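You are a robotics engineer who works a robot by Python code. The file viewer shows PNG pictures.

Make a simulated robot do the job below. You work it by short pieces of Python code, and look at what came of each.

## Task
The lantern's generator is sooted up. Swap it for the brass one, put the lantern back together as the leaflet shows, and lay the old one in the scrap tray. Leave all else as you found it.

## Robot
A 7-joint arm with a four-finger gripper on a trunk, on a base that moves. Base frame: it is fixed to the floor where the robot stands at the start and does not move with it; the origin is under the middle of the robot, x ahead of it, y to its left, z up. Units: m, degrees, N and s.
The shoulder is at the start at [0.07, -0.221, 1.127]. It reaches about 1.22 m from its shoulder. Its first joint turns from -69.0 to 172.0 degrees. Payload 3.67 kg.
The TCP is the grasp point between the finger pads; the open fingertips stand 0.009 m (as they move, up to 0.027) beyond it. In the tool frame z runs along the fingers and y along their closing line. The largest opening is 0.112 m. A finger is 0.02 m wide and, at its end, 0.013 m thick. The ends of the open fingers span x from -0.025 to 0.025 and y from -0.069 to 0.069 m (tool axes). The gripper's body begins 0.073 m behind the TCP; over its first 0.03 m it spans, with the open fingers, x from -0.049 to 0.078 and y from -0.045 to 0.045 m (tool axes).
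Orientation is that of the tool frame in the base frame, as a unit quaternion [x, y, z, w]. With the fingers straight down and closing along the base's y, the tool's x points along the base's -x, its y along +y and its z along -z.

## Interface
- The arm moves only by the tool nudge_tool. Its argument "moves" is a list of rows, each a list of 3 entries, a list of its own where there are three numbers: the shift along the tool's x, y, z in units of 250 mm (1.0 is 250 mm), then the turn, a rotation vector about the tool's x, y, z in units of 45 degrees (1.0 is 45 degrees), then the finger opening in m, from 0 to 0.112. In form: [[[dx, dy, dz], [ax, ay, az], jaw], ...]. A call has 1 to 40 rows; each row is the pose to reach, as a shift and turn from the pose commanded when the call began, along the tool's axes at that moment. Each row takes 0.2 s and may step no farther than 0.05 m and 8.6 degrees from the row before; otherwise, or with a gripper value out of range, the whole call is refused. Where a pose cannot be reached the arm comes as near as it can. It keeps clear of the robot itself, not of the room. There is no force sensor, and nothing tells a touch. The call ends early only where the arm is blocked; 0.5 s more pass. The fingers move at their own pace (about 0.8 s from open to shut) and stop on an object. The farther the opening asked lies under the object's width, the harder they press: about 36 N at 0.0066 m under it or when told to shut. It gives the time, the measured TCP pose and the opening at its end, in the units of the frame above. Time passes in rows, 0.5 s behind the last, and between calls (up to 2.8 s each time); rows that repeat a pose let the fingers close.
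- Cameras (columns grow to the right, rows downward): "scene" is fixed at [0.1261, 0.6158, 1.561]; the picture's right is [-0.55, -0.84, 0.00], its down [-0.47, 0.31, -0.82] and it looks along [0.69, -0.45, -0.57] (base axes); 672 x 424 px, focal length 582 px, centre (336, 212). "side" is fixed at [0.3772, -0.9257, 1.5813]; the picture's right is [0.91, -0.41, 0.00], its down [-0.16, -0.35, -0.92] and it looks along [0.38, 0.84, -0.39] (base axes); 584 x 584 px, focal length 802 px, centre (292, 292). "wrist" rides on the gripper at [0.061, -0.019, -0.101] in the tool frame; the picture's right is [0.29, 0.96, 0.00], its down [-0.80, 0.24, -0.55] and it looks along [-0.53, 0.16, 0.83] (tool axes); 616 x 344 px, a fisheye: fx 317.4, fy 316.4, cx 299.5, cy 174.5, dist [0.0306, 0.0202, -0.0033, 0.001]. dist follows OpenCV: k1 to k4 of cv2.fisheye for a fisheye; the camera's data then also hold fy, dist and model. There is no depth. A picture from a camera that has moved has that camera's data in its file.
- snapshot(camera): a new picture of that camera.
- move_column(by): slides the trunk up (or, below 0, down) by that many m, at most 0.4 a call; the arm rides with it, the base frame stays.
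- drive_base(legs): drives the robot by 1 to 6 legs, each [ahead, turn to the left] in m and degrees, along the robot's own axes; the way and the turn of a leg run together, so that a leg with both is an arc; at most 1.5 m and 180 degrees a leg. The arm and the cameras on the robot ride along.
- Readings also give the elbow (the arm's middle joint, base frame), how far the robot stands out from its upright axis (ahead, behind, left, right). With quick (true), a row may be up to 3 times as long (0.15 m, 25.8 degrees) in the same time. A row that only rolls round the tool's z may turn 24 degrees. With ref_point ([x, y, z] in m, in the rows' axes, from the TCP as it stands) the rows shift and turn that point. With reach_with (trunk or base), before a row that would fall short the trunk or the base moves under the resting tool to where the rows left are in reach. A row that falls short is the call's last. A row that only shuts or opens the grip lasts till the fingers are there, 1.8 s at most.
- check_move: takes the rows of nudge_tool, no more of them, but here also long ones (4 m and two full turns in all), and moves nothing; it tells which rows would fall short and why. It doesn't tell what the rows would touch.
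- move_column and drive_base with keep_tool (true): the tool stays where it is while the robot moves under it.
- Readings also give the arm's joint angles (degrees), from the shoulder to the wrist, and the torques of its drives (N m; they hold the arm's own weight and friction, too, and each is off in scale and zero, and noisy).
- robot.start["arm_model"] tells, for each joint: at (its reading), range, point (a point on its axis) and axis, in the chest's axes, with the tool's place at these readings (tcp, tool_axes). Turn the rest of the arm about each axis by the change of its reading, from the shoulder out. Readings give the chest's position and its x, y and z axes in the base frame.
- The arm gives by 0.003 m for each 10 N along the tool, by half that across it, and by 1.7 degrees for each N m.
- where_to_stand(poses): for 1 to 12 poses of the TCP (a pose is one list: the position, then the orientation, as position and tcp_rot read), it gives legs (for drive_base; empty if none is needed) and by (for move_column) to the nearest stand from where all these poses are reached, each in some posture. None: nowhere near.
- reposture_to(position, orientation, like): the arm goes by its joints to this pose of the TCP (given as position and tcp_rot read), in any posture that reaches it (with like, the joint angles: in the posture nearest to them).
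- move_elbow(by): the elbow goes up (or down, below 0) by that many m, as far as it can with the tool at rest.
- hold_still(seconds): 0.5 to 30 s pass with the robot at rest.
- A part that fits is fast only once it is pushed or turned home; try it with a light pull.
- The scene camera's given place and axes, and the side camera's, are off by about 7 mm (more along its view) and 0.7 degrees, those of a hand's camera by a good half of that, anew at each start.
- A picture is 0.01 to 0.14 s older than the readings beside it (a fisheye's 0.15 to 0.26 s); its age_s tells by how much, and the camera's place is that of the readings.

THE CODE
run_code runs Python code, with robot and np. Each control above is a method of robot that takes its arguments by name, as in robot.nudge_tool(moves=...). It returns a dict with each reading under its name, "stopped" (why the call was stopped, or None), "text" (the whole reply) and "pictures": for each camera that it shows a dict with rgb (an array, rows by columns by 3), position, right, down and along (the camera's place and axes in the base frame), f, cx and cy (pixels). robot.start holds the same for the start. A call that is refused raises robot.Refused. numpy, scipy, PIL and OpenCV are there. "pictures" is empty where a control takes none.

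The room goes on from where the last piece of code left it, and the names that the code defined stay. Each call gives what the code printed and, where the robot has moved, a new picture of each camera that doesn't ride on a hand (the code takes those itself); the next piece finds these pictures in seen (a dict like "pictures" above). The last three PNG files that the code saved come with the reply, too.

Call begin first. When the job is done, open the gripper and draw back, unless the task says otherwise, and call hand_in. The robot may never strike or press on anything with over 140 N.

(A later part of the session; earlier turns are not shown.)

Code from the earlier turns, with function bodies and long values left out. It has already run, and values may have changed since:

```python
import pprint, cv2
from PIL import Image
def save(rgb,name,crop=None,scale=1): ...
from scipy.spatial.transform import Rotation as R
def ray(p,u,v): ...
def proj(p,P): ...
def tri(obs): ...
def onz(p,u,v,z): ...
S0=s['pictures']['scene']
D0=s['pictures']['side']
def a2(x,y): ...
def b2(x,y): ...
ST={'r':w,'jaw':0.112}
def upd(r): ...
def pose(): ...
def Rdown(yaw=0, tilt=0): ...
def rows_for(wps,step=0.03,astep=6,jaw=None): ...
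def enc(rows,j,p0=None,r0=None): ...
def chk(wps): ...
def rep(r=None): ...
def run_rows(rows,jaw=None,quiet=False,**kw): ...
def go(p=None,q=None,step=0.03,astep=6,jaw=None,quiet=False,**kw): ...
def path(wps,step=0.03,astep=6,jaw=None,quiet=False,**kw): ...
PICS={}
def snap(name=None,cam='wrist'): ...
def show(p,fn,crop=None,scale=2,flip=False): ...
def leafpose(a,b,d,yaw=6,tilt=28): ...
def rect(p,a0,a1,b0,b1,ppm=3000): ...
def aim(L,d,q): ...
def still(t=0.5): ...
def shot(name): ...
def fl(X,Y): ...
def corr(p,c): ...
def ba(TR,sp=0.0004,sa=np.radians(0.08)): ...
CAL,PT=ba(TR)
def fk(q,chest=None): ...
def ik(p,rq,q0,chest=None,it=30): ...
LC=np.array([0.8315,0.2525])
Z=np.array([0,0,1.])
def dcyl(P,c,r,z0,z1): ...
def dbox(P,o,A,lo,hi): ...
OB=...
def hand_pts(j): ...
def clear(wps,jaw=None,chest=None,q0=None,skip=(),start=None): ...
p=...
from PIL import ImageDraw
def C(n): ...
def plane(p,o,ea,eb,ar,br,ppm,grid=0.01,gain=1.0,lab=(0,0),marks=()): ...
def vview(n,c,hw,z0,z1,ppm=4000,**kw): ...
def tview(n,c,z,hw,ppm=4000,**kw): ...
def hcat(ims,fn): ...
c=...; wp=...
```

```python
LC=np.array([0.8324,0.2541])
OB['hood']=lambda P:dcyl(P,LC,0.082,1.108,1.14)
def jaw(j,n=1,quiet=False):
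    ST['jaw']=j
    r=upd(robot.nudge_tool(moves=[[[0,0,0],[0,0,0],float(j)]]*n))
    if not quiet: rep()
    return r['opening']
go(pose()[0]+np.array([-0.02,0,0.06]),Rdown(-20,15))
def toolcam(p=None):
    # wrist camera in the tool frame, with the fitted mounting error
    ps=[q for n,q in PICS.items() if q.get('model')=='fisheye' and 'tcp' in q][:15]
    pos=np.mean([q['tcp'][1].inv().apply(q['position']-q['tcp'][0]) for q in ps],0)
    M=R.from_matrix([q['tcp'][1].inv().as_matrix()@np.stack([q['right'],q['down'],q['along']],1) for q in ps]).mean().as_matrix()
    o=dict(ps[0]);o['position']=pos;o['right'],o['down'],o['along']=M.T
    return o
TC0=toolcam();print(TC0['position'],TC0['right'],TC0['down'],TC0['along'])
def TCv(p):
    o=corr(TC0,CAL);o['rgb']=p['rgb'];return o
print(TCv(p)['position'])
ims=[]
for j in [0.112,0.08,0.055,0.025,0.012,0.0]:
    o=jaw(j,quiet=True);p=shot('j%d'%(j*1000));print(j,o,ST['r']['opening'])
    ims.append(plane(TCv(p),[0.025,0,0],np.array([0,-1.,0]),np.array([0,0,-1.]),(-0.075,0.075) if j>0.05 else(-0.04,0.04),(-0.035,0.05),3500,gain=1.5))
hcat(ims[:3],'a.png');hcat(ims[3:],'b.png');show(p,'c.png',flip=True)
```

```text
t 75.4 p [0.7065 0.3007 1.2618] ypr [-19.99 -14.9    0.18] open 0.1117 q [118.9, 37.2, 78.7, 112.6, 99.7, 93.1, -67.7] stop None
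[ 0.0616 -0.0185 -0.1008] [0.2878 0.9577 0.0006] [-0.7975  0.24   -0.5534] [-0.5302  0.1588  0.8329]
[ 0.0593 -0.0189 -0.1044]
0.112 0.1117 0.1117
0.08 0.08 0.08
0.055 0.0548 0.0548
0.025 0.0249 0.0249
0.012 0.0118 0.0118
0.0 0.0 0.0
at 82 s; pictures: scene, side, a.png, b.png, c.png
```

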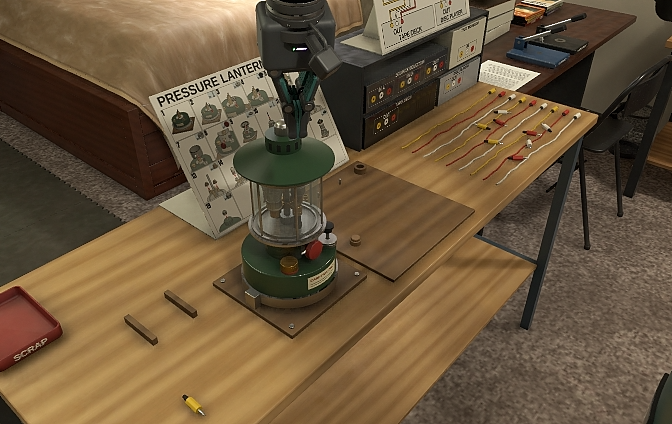

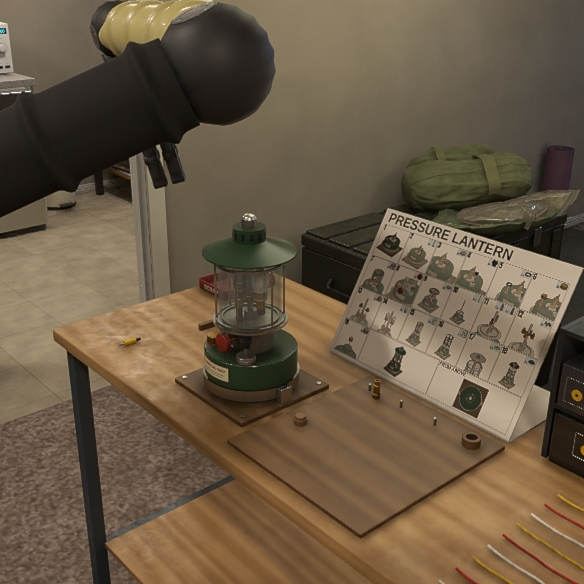

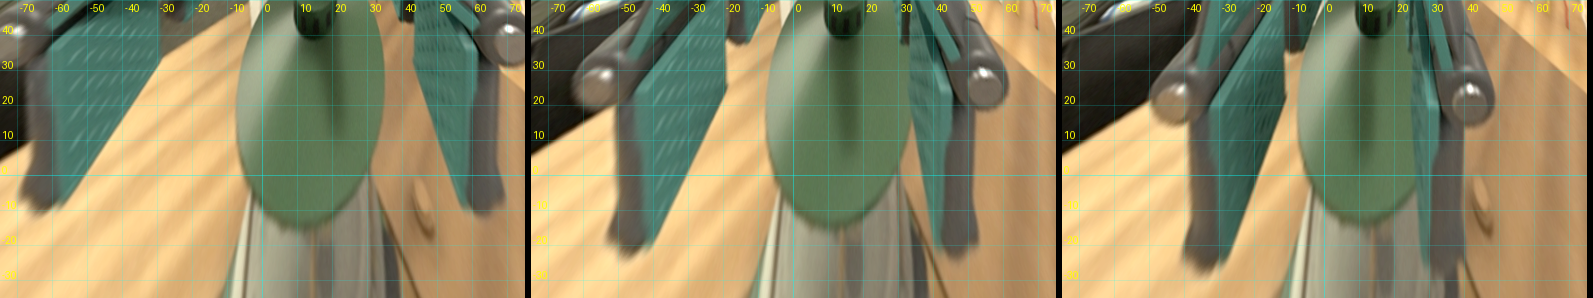

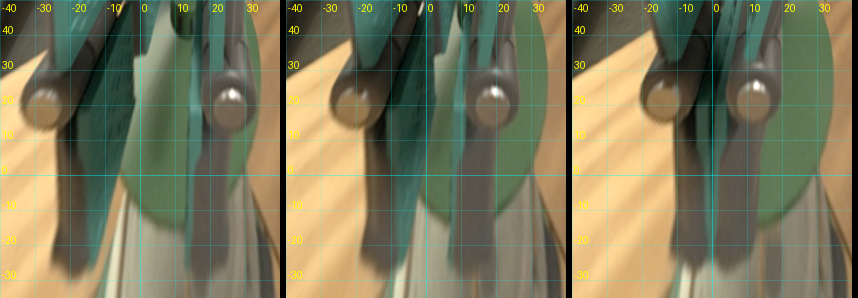

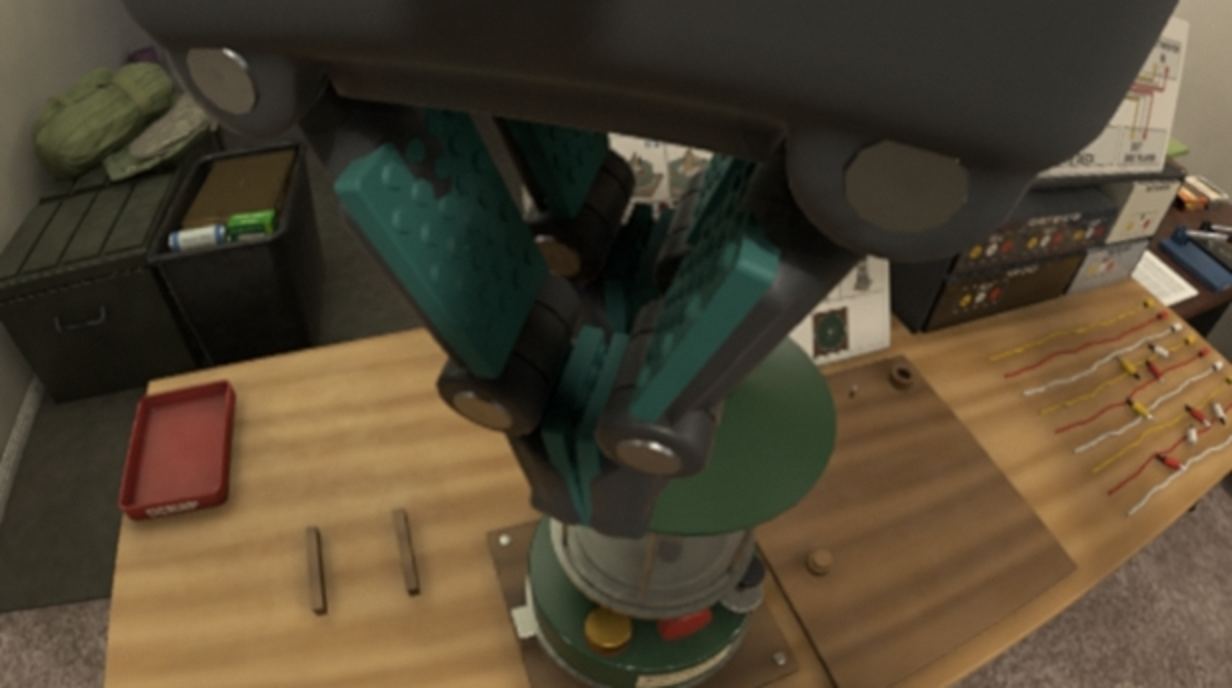

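```python
def reading():
    r=ST['r'];return np.array(r['position'],float),R.from_quat(r['tcp_rot'])
def campose(p):
    M=R.from_matrix(np.stack([p['right'],p['down'],p['along']],1));M0=R.from_matrix(np.stack([TC0['right'],TC0['down'],TC0['along']],1))
    r=M*M0.inv();return np.array(p['position'])-r.apply(TC0['position']),r
CMD={};LOG=[]
def resync():
    p1,r1=reading();p2,r2=campose(robot.snapshot(camera='wrist')['pictures']['wrist'])
    CMD['p']=(p1+p2)/2;CMD['r']=R.concatenate([r1,r2]).mean();LOG.clear()
def pose(): return CMD['p'].copy(),CMD['r']
def ypr(q): return np.round((q*R.from_quat([0,1,0,0]).inv()).as_euler('ZYX',degrees=True),2)
def rep(r=None):
    r=ST['r'];p,q=reading()
    print('t',r['clock'],'cmd',CMD['p'],ypr(CMD['r']),'err mm',np.round((p-CMD['p'])*1e3,1),'deg',np.round(np.degrees((q*CMD['r'].inv()).as_rotvec()),2),'open',r['opening'],'q',np.round(r['joint angles']).astype(int),r['stopped'] or '')
class Stop(Exception): pass
def run_rows(rows,jaw=None,quiet=False,**kw):
    j=ST['jaw'] if jaw is None else jaw
    ST['jaw']=j;i=0
    while i<len(rows):
        ch=rows[i:i+40];i+=40
        r=upd(robot.nudge_tool(moves=enc(ch,j),**kw))
        CMD['p'],CMD['r']=np.array(ch[-1][0]),ch[-1][1]
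        if r['stopped']:
            rep();print(r['text']);resync();raise Stop(r['stopped'])
    if not quiet: rep()
    return True
def snap(name=None,cam='wrist'):
    p=dict(robot.snapshot(camera=cam)['pictures'][cam]);p['tcp']=reading();p['cmd']=pose();p['open']=ST['r']['opening']
    if name: PICS[name]=p
    return p
def shot(name,log=True):
    still();p=snap(name)
    if log: LOG.append((pose(),reading(),campose(p)))
    return p
def showlog():
    for c,a,b in LOG:
        print(c[0],np.round((a[0]-c[0])*1e3,1),np.round((b[0]-c[0])*1e3,1),np.round(np.degrees((a[1]*c[1].inv()).as_rotvec()),2),np.round(np.degrees((b[1]*c[1].inv()).as_rotvec()),2))
def safe(wps,m=0.012,skip=(),**kw):
    c,_=clear(wps,skip=skip,jaw=kw.get('jaw'))
    if c<m: raise Stop('too near')
    return path(wps,**kw)
resync()
jaw(0.06)
safe([((*LC,1.26),Rdown(16.5))]);p=shot('n0');show(p,'a.png',flip=True)
safe([((*LC,1.235),Rdown(-73.5))]);shot('n1')
safe([((*LC,1.235),Rdown(-163.5))]);shot('n2')
safe([((*LC,1.235),Rdown(-233.5))]);shot('n3')
showlog()
hcat([tview(n,LC,1.163,0.04,4500) for n in['n0','n1','n2','n3']],'b.png')
```

```text
t 82.7 cmd [0.7068 0.2999 1.2609] [-19.87 -14.65  -0.16] err mm [-0.6  1.6  0.6] deg [0.06 0.14 0.03] open 0.0602 q [119  37  79 112 100  93 -68] 
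clear {'hand:top': 0.048} ikerr 0.0 q [ 112.   41.   82.   94.  107.   96. -124.] elbow [ 0.65 -0.19  1.42]
t 84.7 cmd [0.8324 0.2541 1.26  ] [16.5  0.   0. ] err mm [-0.1  2.1  0.4] deg [ 0.03 -0.23 -0.4 ] open 0.0602 q [ 112   41   82   94  106   95 -124] 
clear {'hand:top': 0.024} ikerr 0.0001 q [116.  41.  74.  95. 109.  90. -35.] elbow [ 0.64 -0.19  1.45]
t 88.6 cmd [0.8324 0.2541 1.235 ] [-73.5   0.    0. ] err mm [1.3 2.1 1.1] deg [ 0.25 -0.05 -0.4 ] open 0.0602 q [116  41  74  95 109  90 -35] 
clear {'hand:top': 0.024} ikerr 0.0001 q [122.  39.  65.  95. 114.  84.  53.] elbow [ 0.63 -0.18  1.49]
t 92.7 cmd [0.8324 0.2541 1.235 ] [-163.5    0.     0. ] err mm [ 0.8  1.2 -0.3] deg [-0.02  0.11 -0.4 ] open 0.0602 q [122  39  64  95 114  84  53] 
clear {'hand:top': 0.024} ikerr 0.0001 q [128.  36.  55.  95. 120.  79. 120.] elbow [ 0.61 -0.17  1.53]
t 95.9 cmd [0.8324 0.2541 1.235 ] [126.5   0.    0. ] err mm [-0.8  0.4  1.2] deg [-0.1   0.05 -0.25] open 0.0602 q [128  36  56  95 119  80 120] 
[0.8324 0.2541 1.26  ] [0.  2.1 0.3] [ 0.6  1.  -0.6] [ 0.05 -0.34 -0.52] [ 0.06 -0.43 -0.42]
[0.8324 0.2541 1.235 ] [1.2 1.9 1.1] [0.9 0.1 0.6] [ 0.18 -0.14 -0.4 ] [ 0.21 -0.15 -0.25]
[0.8324 0.2541 1.235 ] [ 0.6  1.2 -0.6] [ 0.5 -0.2  0.1] [-0.02  0.11 -0.29] [-0.16 -0.01 -0.31]
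[0.8324 0.2541 1.235 ] [-0.7  0.4  0.9] [0.6 0.7 0.8] [-0.1   0.05 -0.14] [-0.16  0.08 -0.25]
at 96 s; pictures: scene, side, a.png, b.png
```

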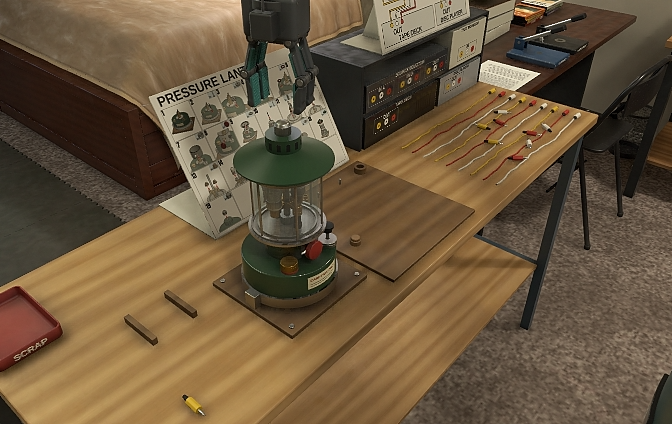

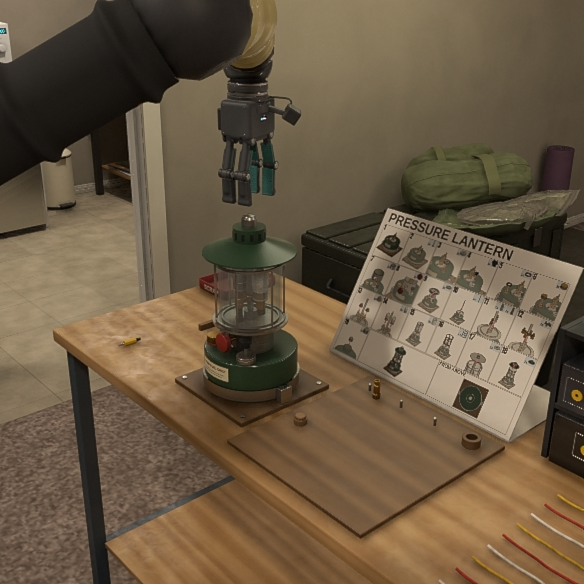

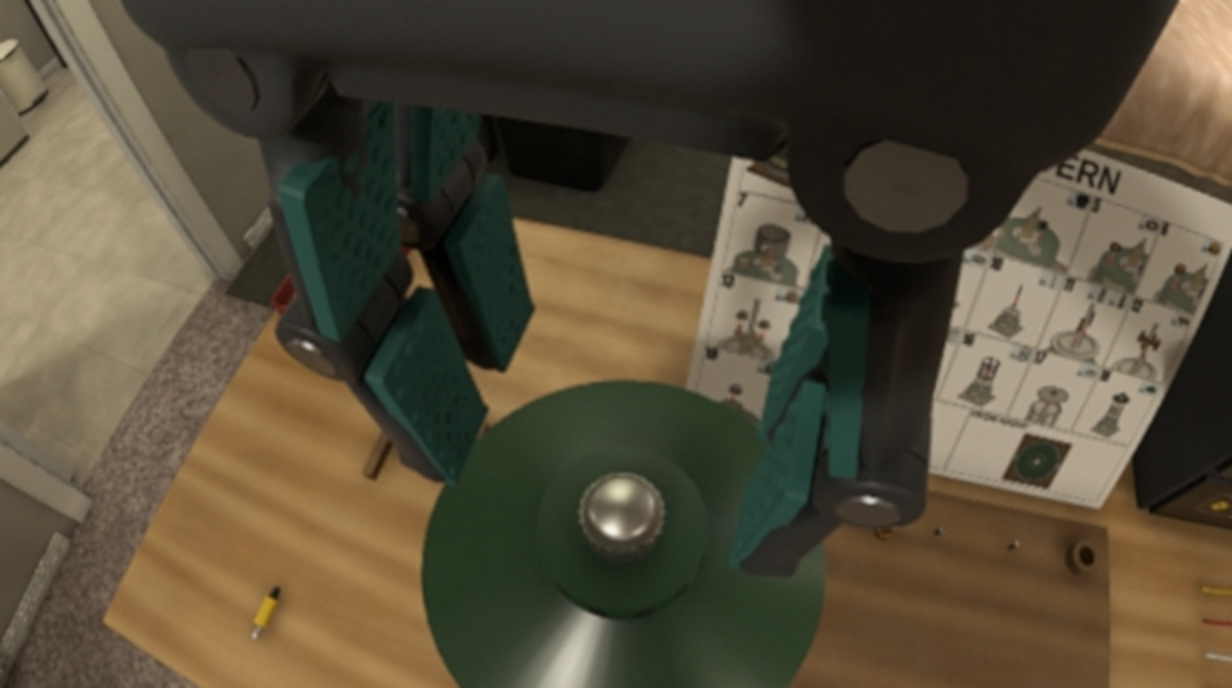

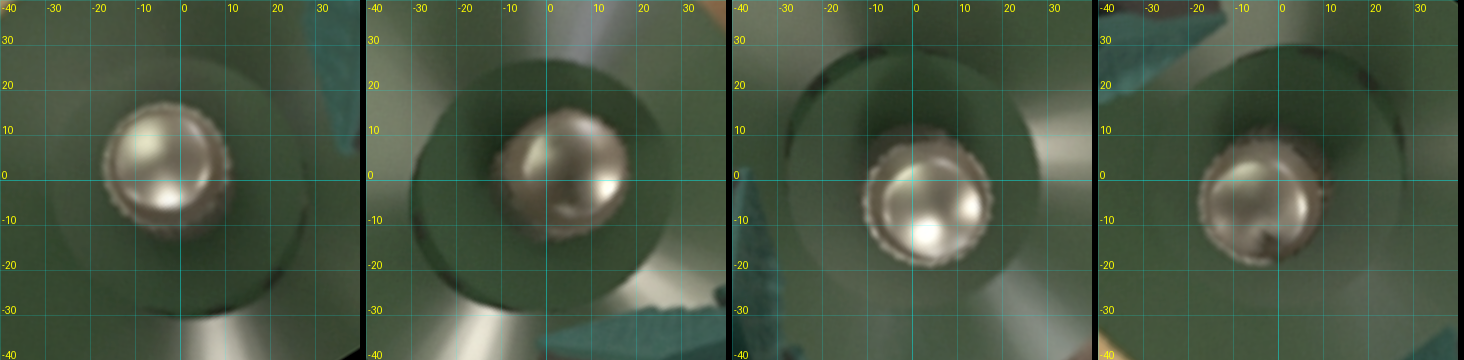

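```python
def refit(show=True):
    dp=np.mean([x[0]-c[0] for c,a,b in LOG for x in(a,b)],0);dr=np.mean([(x[1]*c[1].inv()).as_rotvec() for c,a,b in LOG for x in(a,b)],0)
    CMD['p']=CMD['p']+dp;CMD['r']=R.from_rotvec(dr)*CMD['r'];LOG.clear()
    if show: print('refit',dp*1e3,np.degrees(dr))
refit()
LC=np.array([0.8321,0.2544])
def tq(): return np.array(ST['r']['joint torques'])
def turn(a,b,p0,p1,deg=12,quiet=False):
    n=int(np.ceil(abs(b-a)/deg));p0=np.array(p0,float);p1=np.array(p1,float)
    dg=8 if np.linalg.norm(p1-p0)>0 else deg
    n=int(np.ceil(abs(b-a)/dg))
    return run_rows([(p0+(p1-p0)*i/n,Rdown(a+(b-a)*i/n)) for i in range(1,n+1)],quiet=quiet)
go((*LC,1.235),Rdown(-233.5),jaw=0.045)
go((*LC,1.193),step=0.012);p=shot('n4',False);print(tq())
jaw(0.0);p=shot('n5',False);print(tq());show(p,'a.png',flip=True)
turn(-233.5,-218.5,(*LC,1.193),(*LC,1.193),deg=4);print(tq())
turn(-218.5,-188.5,(*LC,1.193),(*LC,1.193),deg=5);print(tq())
p=shot('n6',False);show(p,'b.png',flip=True)
```

```text
refit [0.4529 0.8963 0.3327] [ 0.0074 -0.1042 -0.3224]
t 97.2 cmd [0.8321 0.2544 1.235 ] [126.5   0.    0. ] err mm [-0.9 -0.3  0.1] deg [-0.05  0.15  0.37] open 0.0449 q [128  36  56  95 119  80 120] 
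t 99.1 cmd [0.8321 0.2544 1.193 ] [126.5   0.    0. ] err mm [0.1 0.7 1.3] deg [-0.05  0.15  0.37] open 0.0449 q [126  36  55  96 118  76 121] 
[ 33.82  -9.41  11.74 -10.41   0.38  -0.72   0.07]
t 100.4 cmd [0.8321 0.2544 1.193 ] [126.5   0.    0. ] err mm [0.1 0.3 0.9] deg [-0.05  0.15  0.27] open 0.0228 q [126  36  55  96 118  76 121] 
[ 35.33  -9.54  12.18 -10.66   0.75  -0.93  -0.1 ]
t 102.0 cmd [0.8321 0.2544 1.193 ] [141.5   0.    0. ] err mm [0.2 0.3 1. ] deg [-0.07  0.15 -0.14] open 0.0228 q [125  37  56  96 116  77 107] 
[ 34.22  -9.12   9.76 -11.36   0.36  -0.68   0.17]
t 103.5 cmd [0.8321 0.2544 1.193 ] [171.5   0.    0. ] err mm [0.2 0.5 1.1] deg [-0.11  0.01  0.12] open 0.0228 q [122  38  60  96 114  80  78] 
[33.79 -8.75 11.38 -9.97  0.1  -0.39 -0.1 ]
at 104 s; pictures: scene, side, a.png, b.png
```

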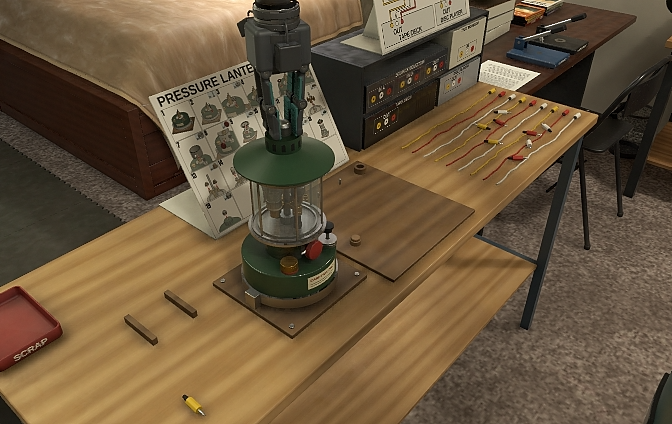

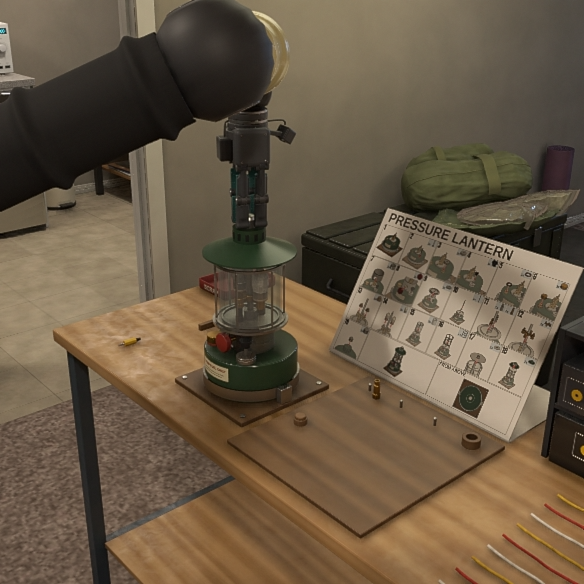

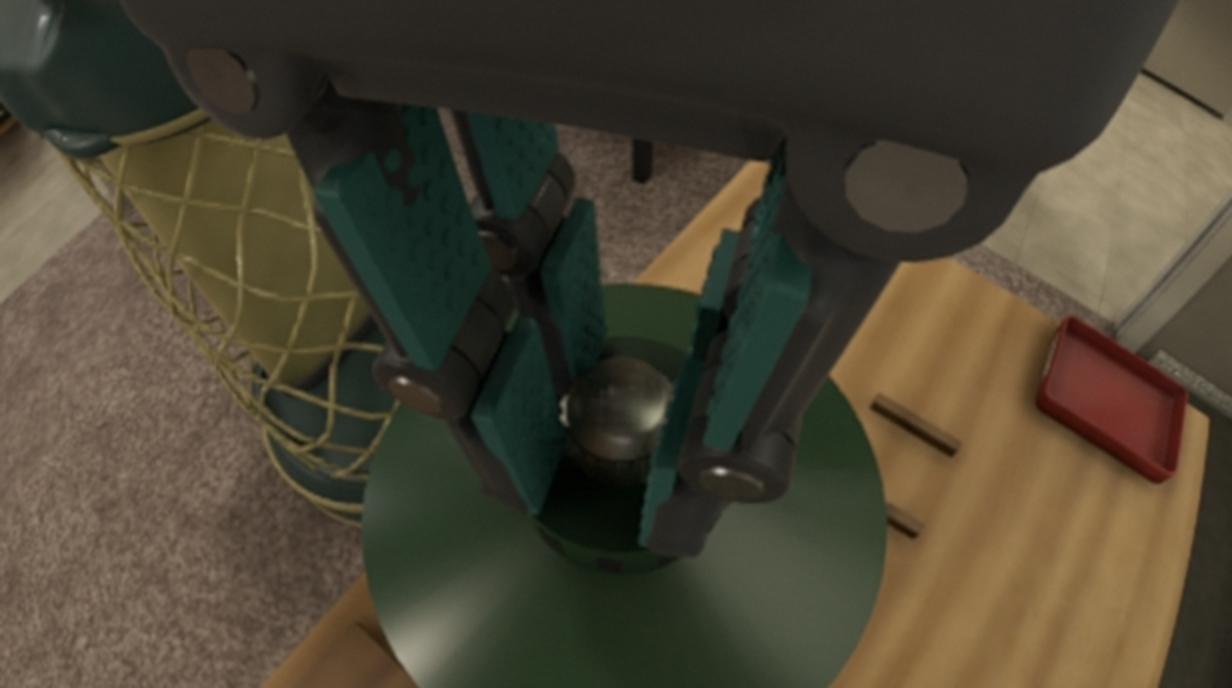

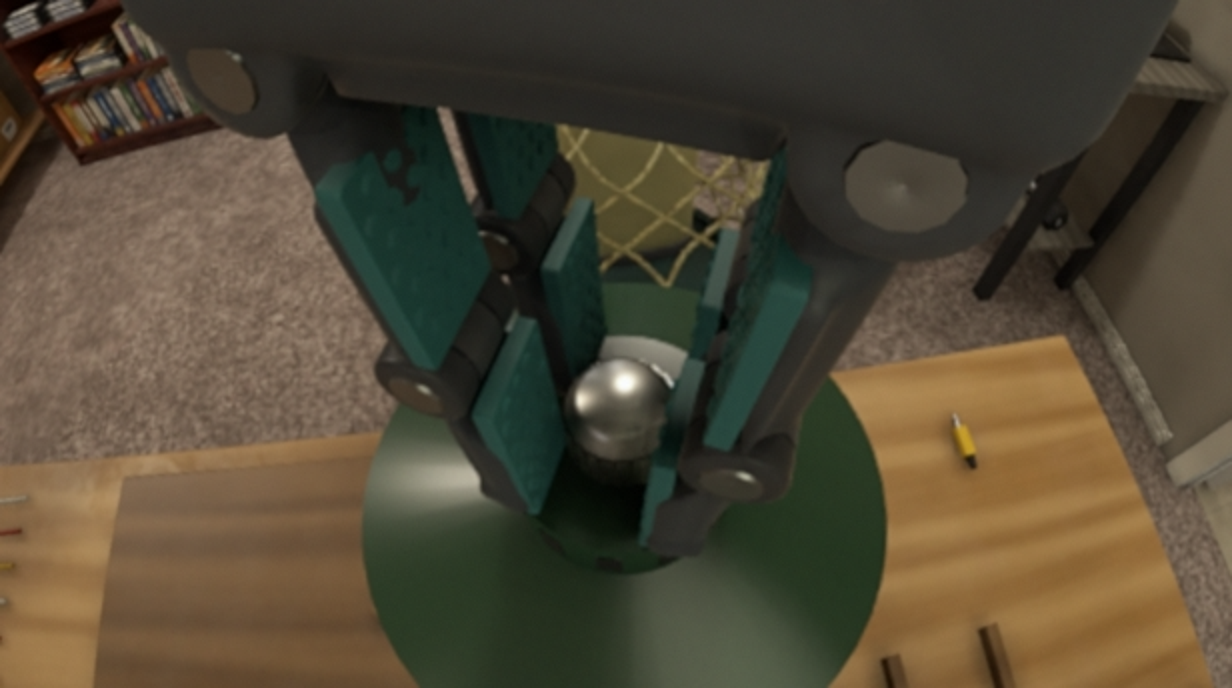

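```python
for dz in [0.001,0.002,0.003]:
    go((*LC,1.193+dz));print(tq())
p=shot('n7',False);rep();show(p,'a.png',flip=True)
```

```text
t 104.5 cmd [0.8321 0.2544 1.194 ] [171.5   0.    0. ] err mm [0.2 0.5 0.1] deg [-0.11  0.01  0.12] open 0.0228 q [122  38  60  96 114  80  78] 
[ 35.05 -10.11  12.71  -8.79   0.67  -0.62  -0.07]
t 104.8 cmd [0.8321 0.2544 1.195 ] [171.5   0.    0. ] err mm [ 0.2  0.5 -0.9] deg [-0.11  0.01  0.12] open 0.0228 q [122  38  60  96 114  80  78] 
[34.2  -9.46 12.21 -8.54  0.4  -0.64  0.05]
t 105.2 cmd [0.8321 0.2544 1.196 ] [171.5   0.    0. ] err mm [ 0.3  0.5 -1.9] deg [-0.22  0.13  0.12] open 0.0228 q [122  38  60  96 114  80  78] 
[ 37.79  -8.46  13.25 -11.09   0.16  -0.77   0.06]
t 105.7 cmd [0.8321 0.2544 1.196 ] [171.5   0.    0. ] err mm [ 0.3  0.5 -1.9] deg [-0.11  0.12  0.12] open 0.0228 q [122  38  60  96 114  80  78]
at 106 s; pictures: scene, side, a.png
```

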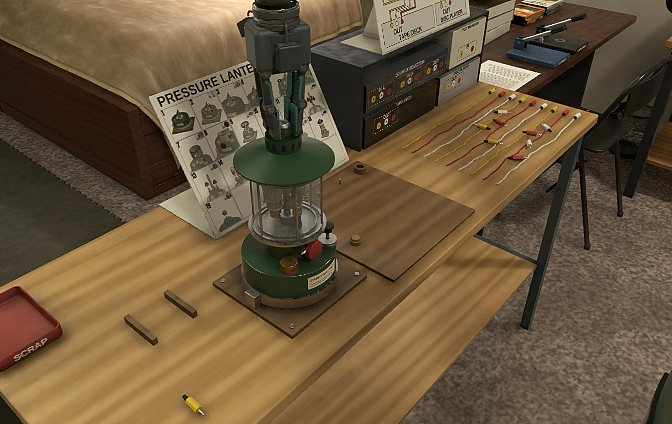

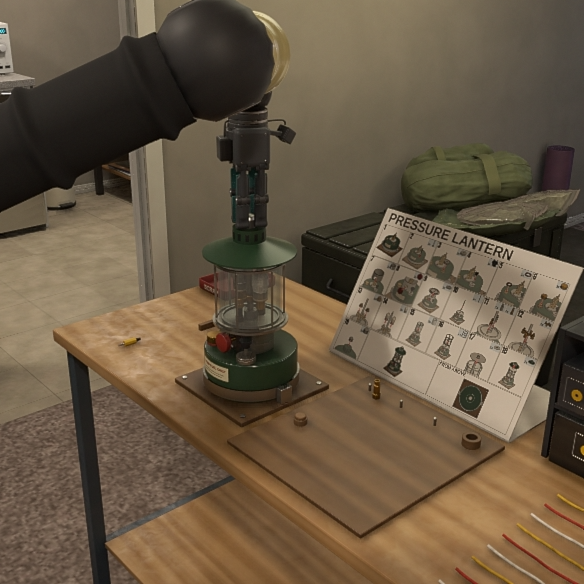

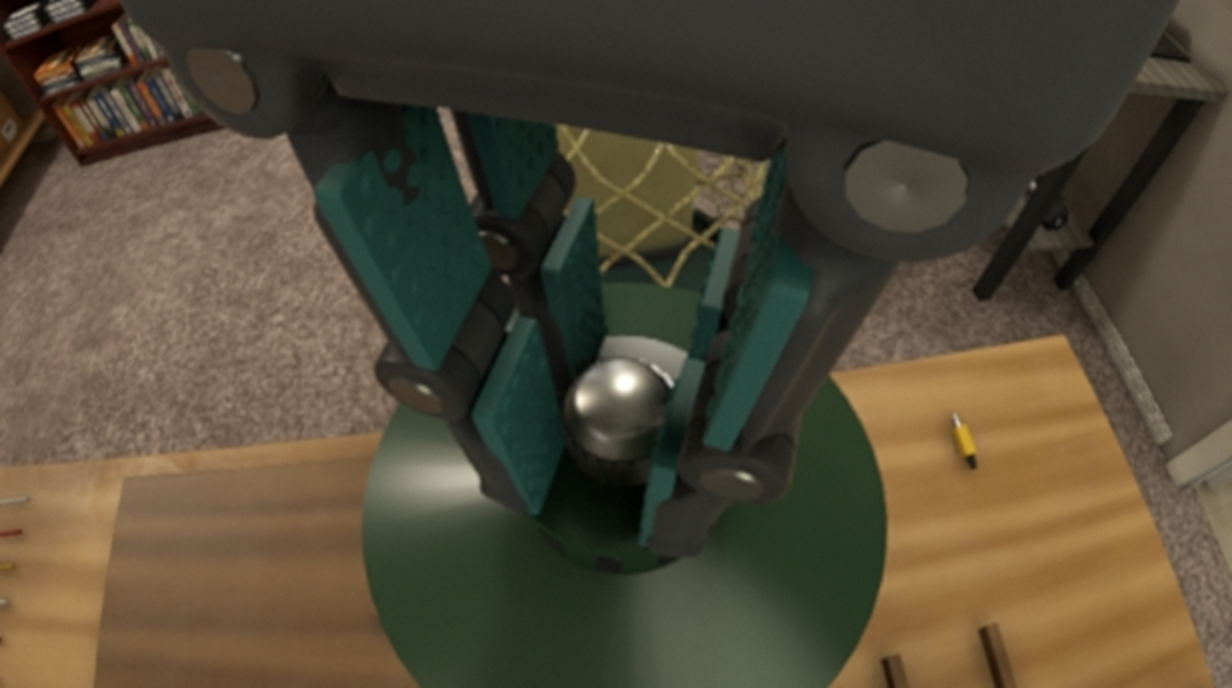

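```python
def zr(): return ST['r']['position'][2]
y=-188.5;zc=1.195;go((*LC,zc),quiet=True)
for k in range(8):
    turn(y,y+30,(*LC,zc),(*LC,zc),deg=8,quiet=True);y+=30
    print(y,'z',zr(),'cmd',round(zc,4),'q7',ST['r']['joint angles'][6],'tq7',tq()[6],'open',ST['r']['opening'],'yawerr',round(np.degrees((reading()[1]*CMD['r'].inv()).as_rotvec()[2]),2))
    if zr()>zc-0.0003: zc=zc+0.0012;go((*LC,zc),quiet=True);print('  up',zr())
p=shot('n8',False);rep();show(p,'a.png',flip=True)
```

```text
-158.5 z 1.1942 cmd 1.195 q7 48.5 tq7 -0.06 open 0.0228 yawerr 0.29
-128.5 z 1.1943 cmd 1.195 q7 18.9 tq7 -0.05 open 0.0228 yawerr 0.55
-98.5 z 1.1944 cmd 1.195 q7 -10.2 tq7 -0.13 open 0.0228 yawerr 0.22
-68.5 z 1.1945 cmd 1.195 q7 -39.6 tq7 0.11 open 0.0222 yawerr 0.1
-38.5 z 1.1946 cmd 1.195 q7 -69.3 tq7 0.07 open 0.0222 yawerr 0.22
-8.5 z 1.1947 cmd 1.195 q7 -99.1 tq7 -0.02 open 0.023 yawerr 0.24
21.5 z 1.1948 cmd 1.195 q7 -128.9 tq7 0.0 open 0.0223 yawerr 0.18
  up 1.1948
51.5 z 1.193 cmd 1.1962 q7 -158.6 tq7 0.07 open 0.0223 yawerr 0.2
t 116.1 cmd [0.8321 0.2544 1.1962] [51.5  0.   0. ] err mm [-0.3  0.  -3.2] deg [-0.05  0.1   0.2 ] open 0.0223 q [ 108   42   80   96  104   91 -159]
at 116 s; pictures: scene, side, a.png
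```

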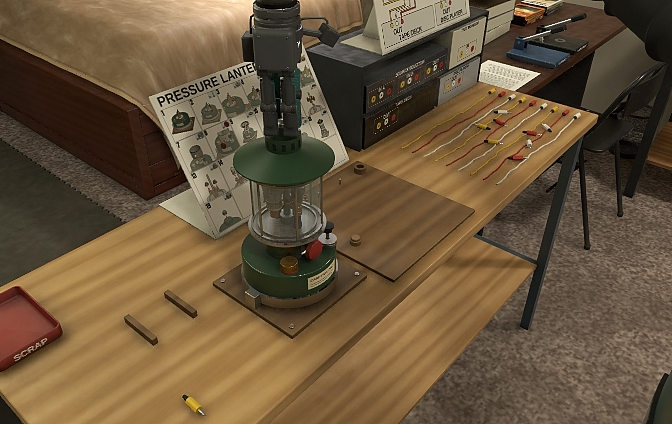

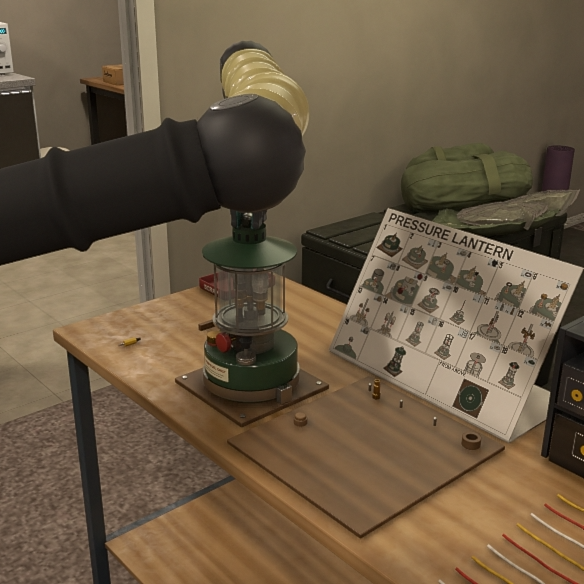

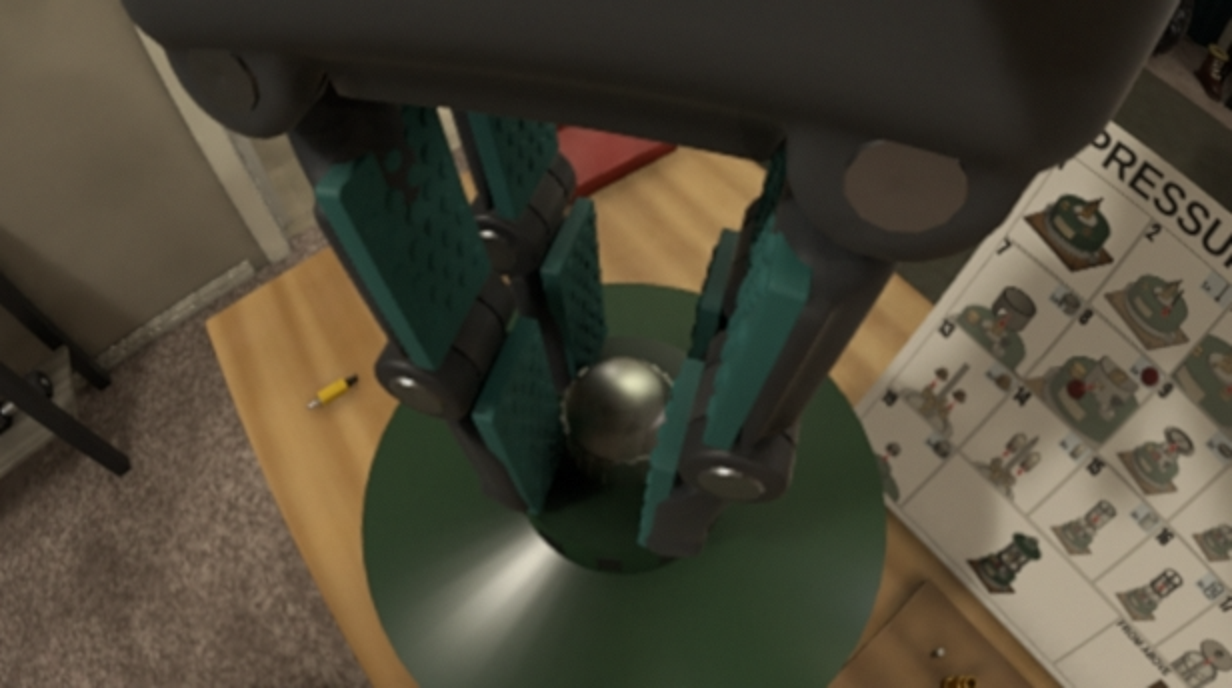

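```python
NUT={'deg':285.0}
def roll_to(yaw_from,yaw_to):
    p=pose()[0];n=int(np.ceil(abs(yaw_to-yaw_from)/20))
    rows=[(p,Rdown(yaw_from+(yaw_to-yaw_from)*i/n)) for i in range(1,n+1)]
    for i in range(0,n,7): run_rows(rows[i:i+7],quiet=True)
def pulltest(d=0.002):
    z0=zr();p=pose()[0];go(p+[0,0,d],quiet=True);z1=zr();go(p,quiet=True)
    return round((z1-z0)*1e3,1)
def unscrew_stroke():
    zc=1.193+NUT['deg']/360*0.00125
    go((*LC,zc),quiet=True);jaw(0.04,quiet=True);roll_to(51.5,-248.5);jaw(0.0)
    zc+=0.0015;go((*LC,zc),quiet=True);y=-248.5
    for k in range(5):
        turn(y,y+60,(*LC,zc),(*LC,zc+0.0002),quiet=True);y+=60;zc+=0.0002;NUT['deg']+=60
        t=pulltest(0.0012)
        print(NUT['deg'],'z',zr(),'cmd',round(zc,4),'pull',t,'open',ST['r']['opening'])
        if t>0.7: return y
    return None
free=unscrew_stroke();print(free)
```

```text
t 122.3 cmd [0.8321 0.2544 1.194 ] [111.5   0.    0. ] err mm [0.  0.  0.7] deg [ 0.06 -0.32  0.1 ] open 0.0217 q [127  36  53  97 118  75 136] 
345.0 z 1.1949 cmd 1.1957 pull 0.0 open 0.0217
405.0 z 1.1951 cmd 1.1959 pull 0.0 open 0.0217
465.0 z 1.195 cmd 1.1961 pull 0.0 open 0.0217
525.0 z 1.1952 cmd 1.1963 pull 0.0 open 0.0217
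585.0 z 1.1954 cmd 1.1965 pull 0.0 open 0.0217
None
at 136 s; pictures: scene, side
```

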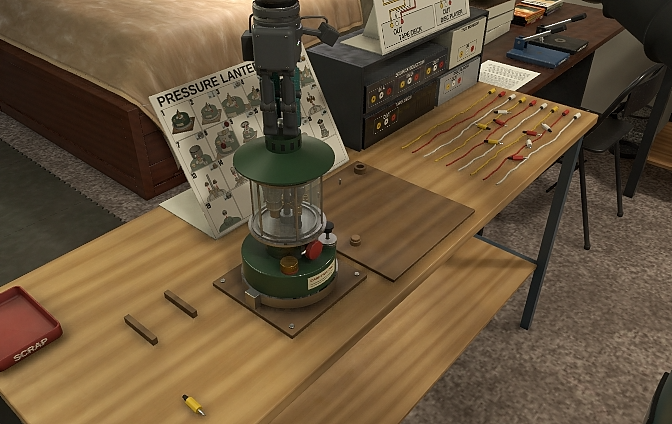

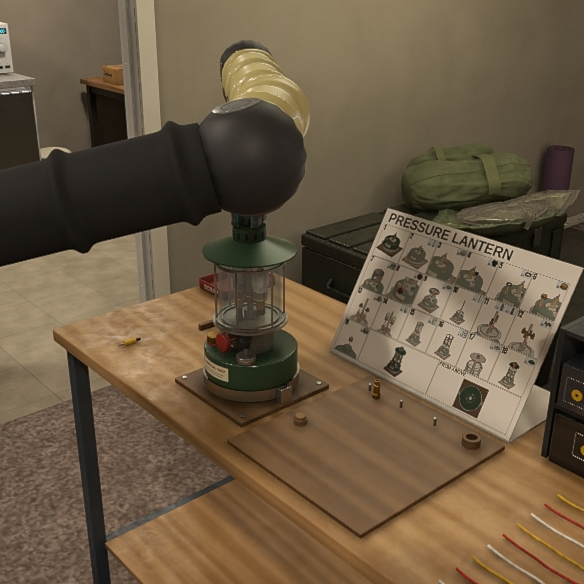

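```python
free=unscrew_stroke();print(free)
p=shot('n9',False);show(p,'a.png',flip=True)
```

```text
t 142.1 cmd [0.8321 0.2544 1.195 ] [111.5   0.    0. ] err mm [ 0.1 -0.3 -0.3] deg [ 0.09 -0.06  0.1 ] open 0.0217 q [126  36  54  96 118  76 136] 
645.0 z 1.195 cmd 1.1967 pull 0.0 open 0.0217
705.0 z 1.1952 cmd 1.1969 pull 0.0 open 0.0217
765.0 z 1.1964 cmd 1.1971 pull 0.0 open 0.0217
825.0 z 1.1966 cmd 1.1973 pull 0.0 open 0.0217
885.0 z 1.1968 cmd 1.1975 pull 0.0 open 0.0217
None
at 156 s; pictures: scene, side, a.png
```

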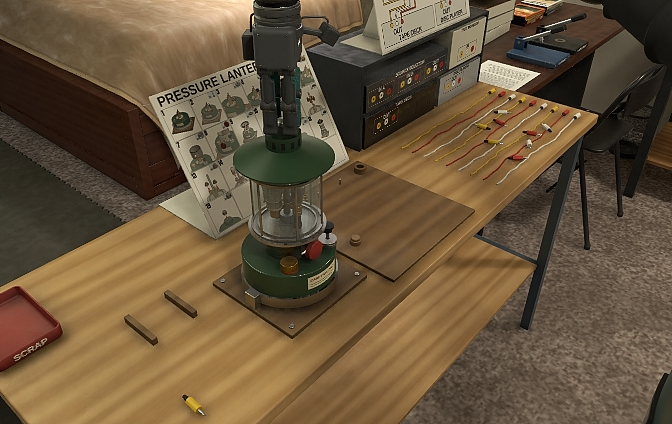

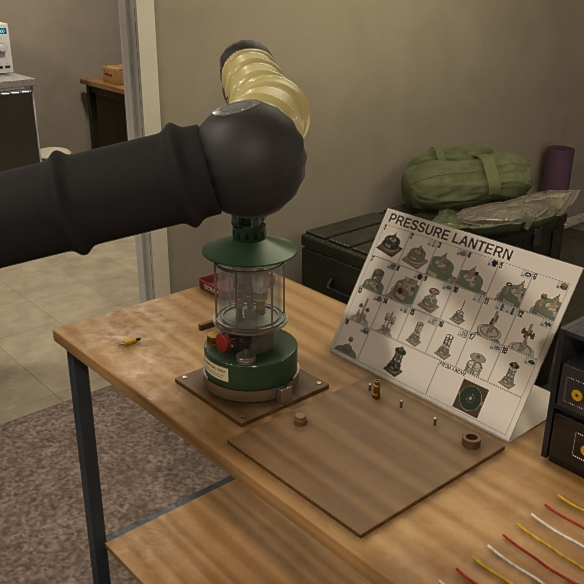

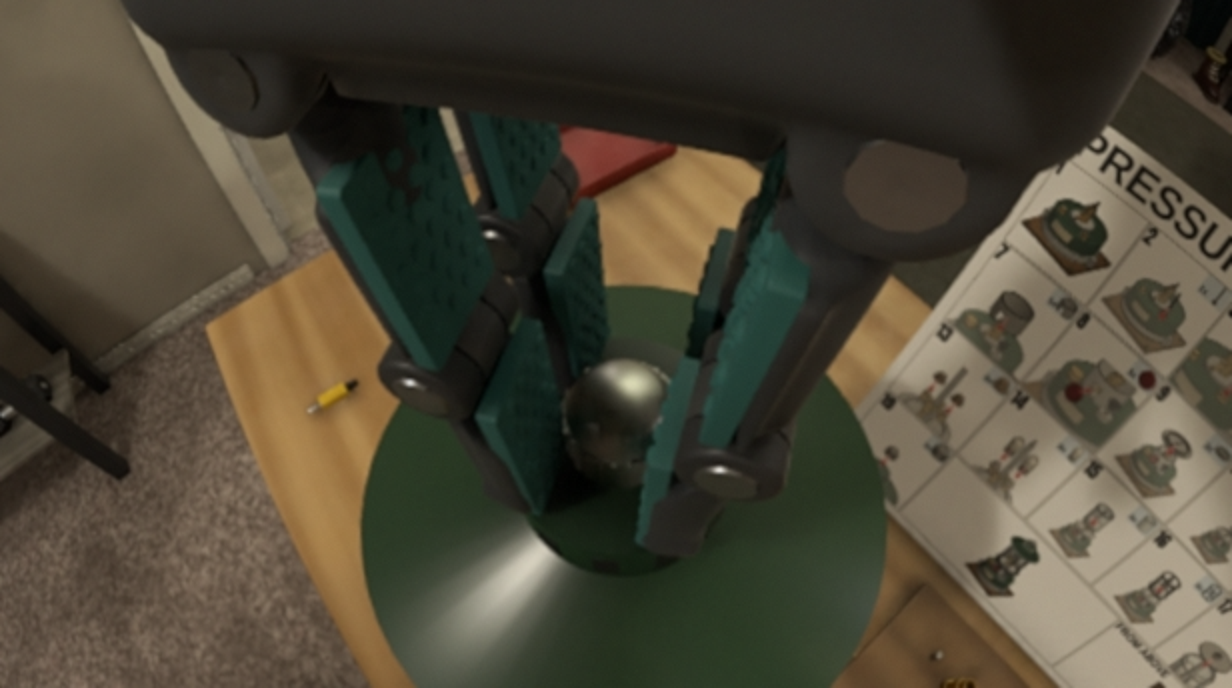

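```python
def crop(p,box,sc,gain=1.0):
    a=(255*np.clip(p['rgb']/255.*gain,0,1)**0.8).astype(np.uint8)
    im=Image.fromarray(a).crop(box);return im.resize((int(im.width*sc),int(im.height*sc)),Image.BICUBIC)
hcat([crop(S0,(225,110,345,300),6,1.2),crop(seen['scene'],(225,110,345,300),6,1.2)],'a.png')
hcat([crop(D0,(195,205,305,370),7,1.2),crop(seen['side'],(195,205,305,370),7,1.2)],'b.png')
hcat([crop(PICS[n],(250,40,360,110),3.4,2.0).rotate(180) for n in['n5','n6','n8','n9']],'c.png')
```

```text
at 156 s; pictures: a.png, b.png, c.png
```

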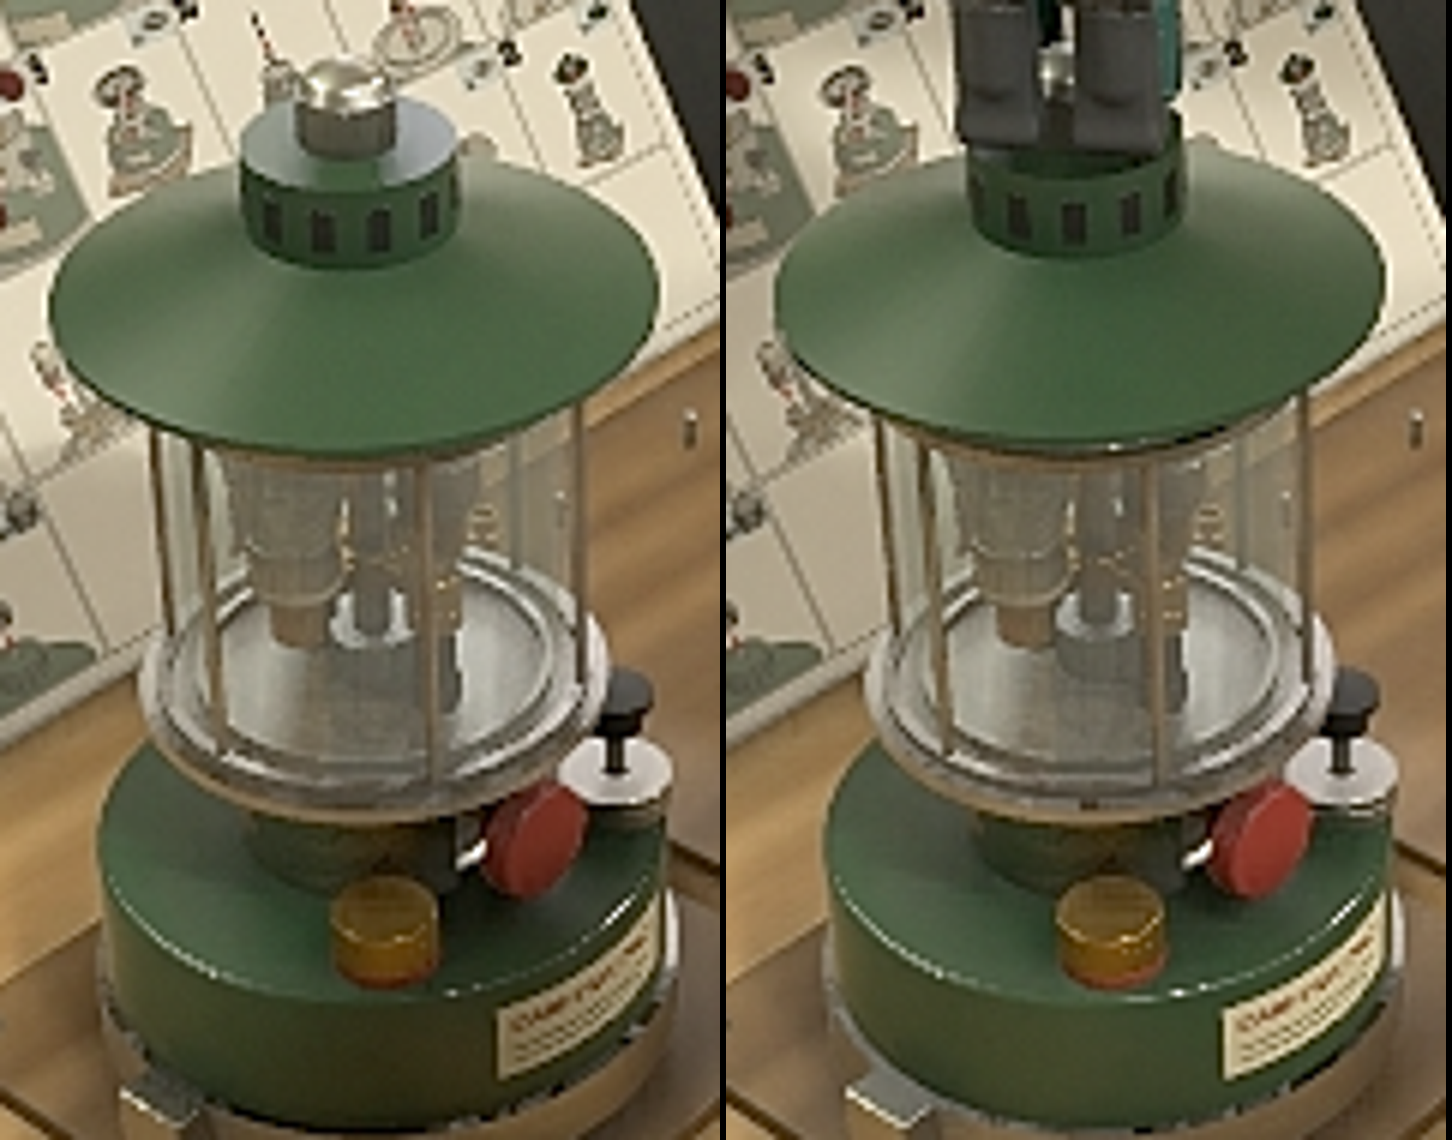

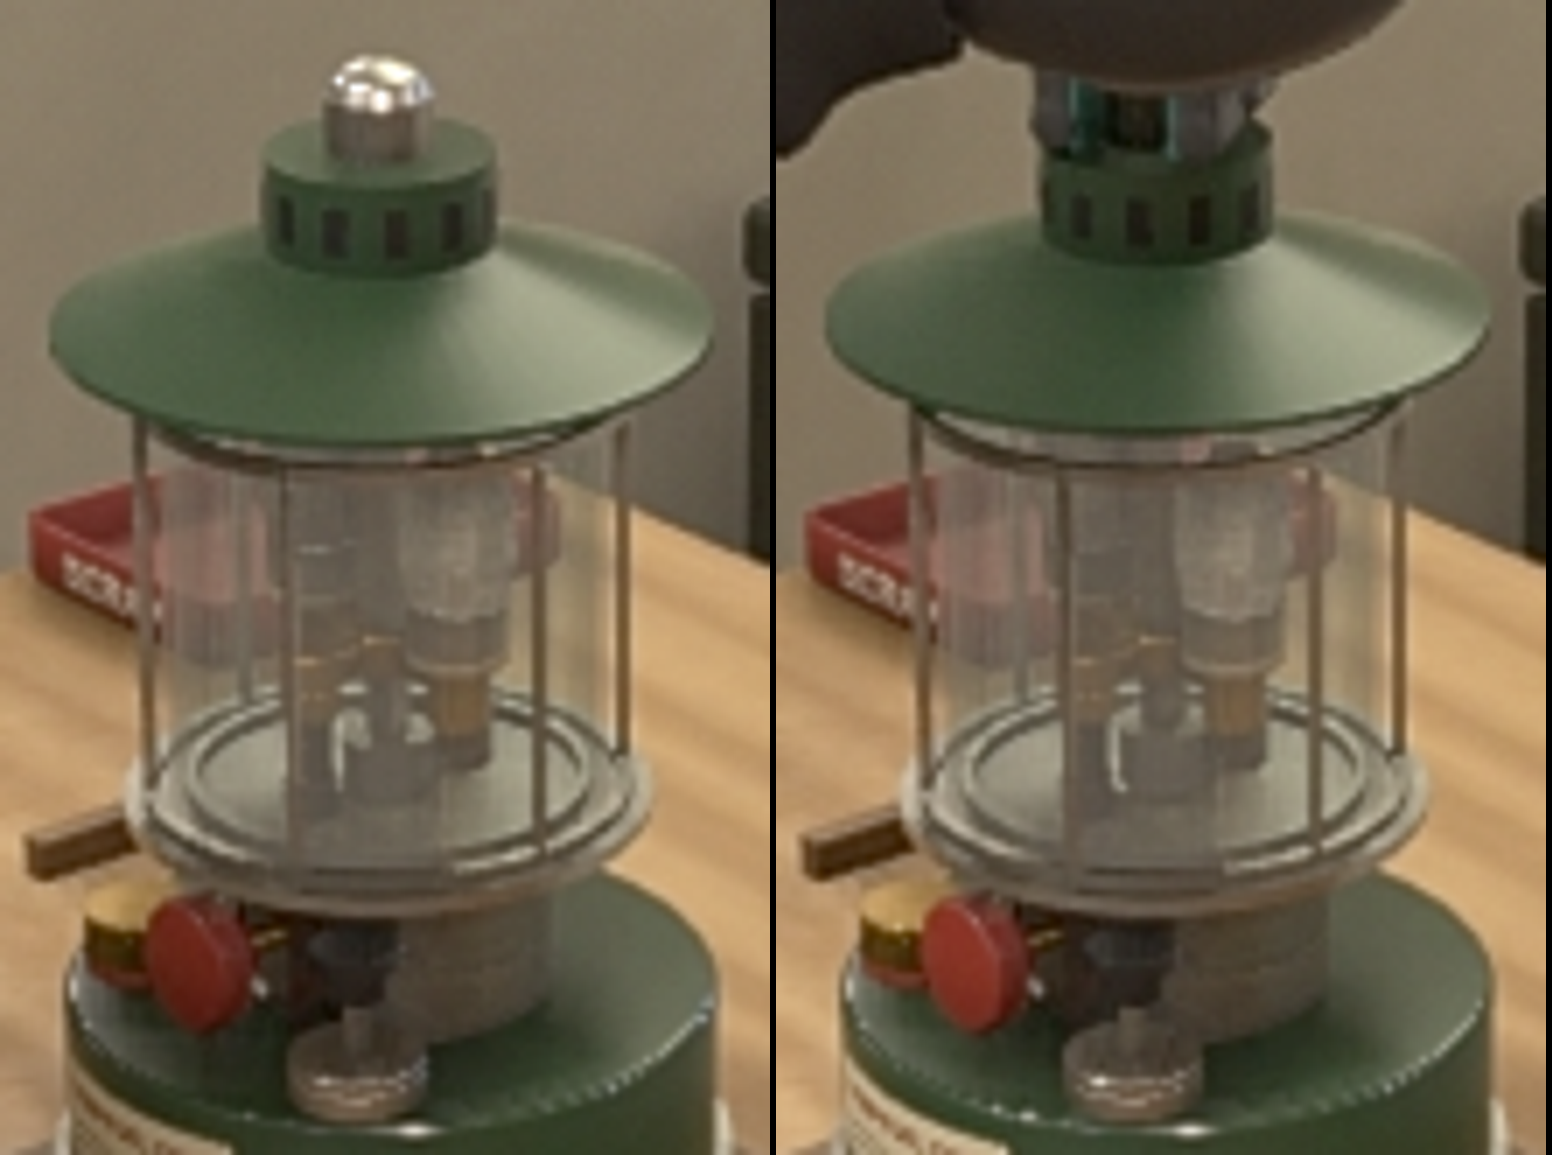

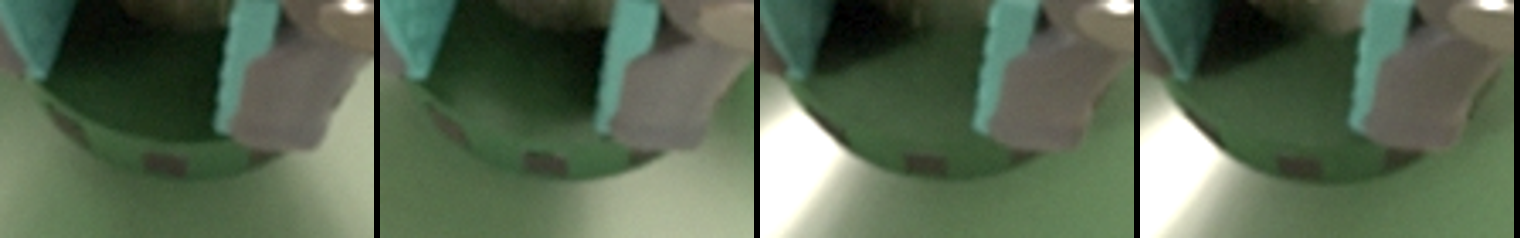

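```python
def enh(p,box,sc):
    a=p['rgb'][box[1]:box[3],box[0]:box[2]].astype(float);lo,hi=np.percentile(a,1),np.percentile(a,99)
    im=Image.fromarray(np.clip((a-lo)/(hi-lo)*255,0,255).astype(np.uint8));return im.resize((int(im.width*sc),int(im.height*sc)),Image.BICUBIC)
def avg(cam,n=6):
    ps=[robot.snapshot(camera=cam)['pictures'][cam] for _ in range(n)];p=dict(ps[0]);p['rgb']=np.mean([q['rgb'] for q in ps],0).astype(np.uint8);return p
S1=avg('scene');D1=avg('side')
hcat([enh(S0,(268,195,308,235),18),enh(S1,(268,195,308,235),18)],'a.png')
hcat([enh(D0,(230,288,270,328),18),enh(D1,(230,288,270,328),18)],'b.png')
Image.fromarray(rect(PICS['leaf1'],0.2,0.275,0.13,0.2,9000)).save('c.png')
```

```text
at 156 s; pictures: a.png, b.png, c.png
```

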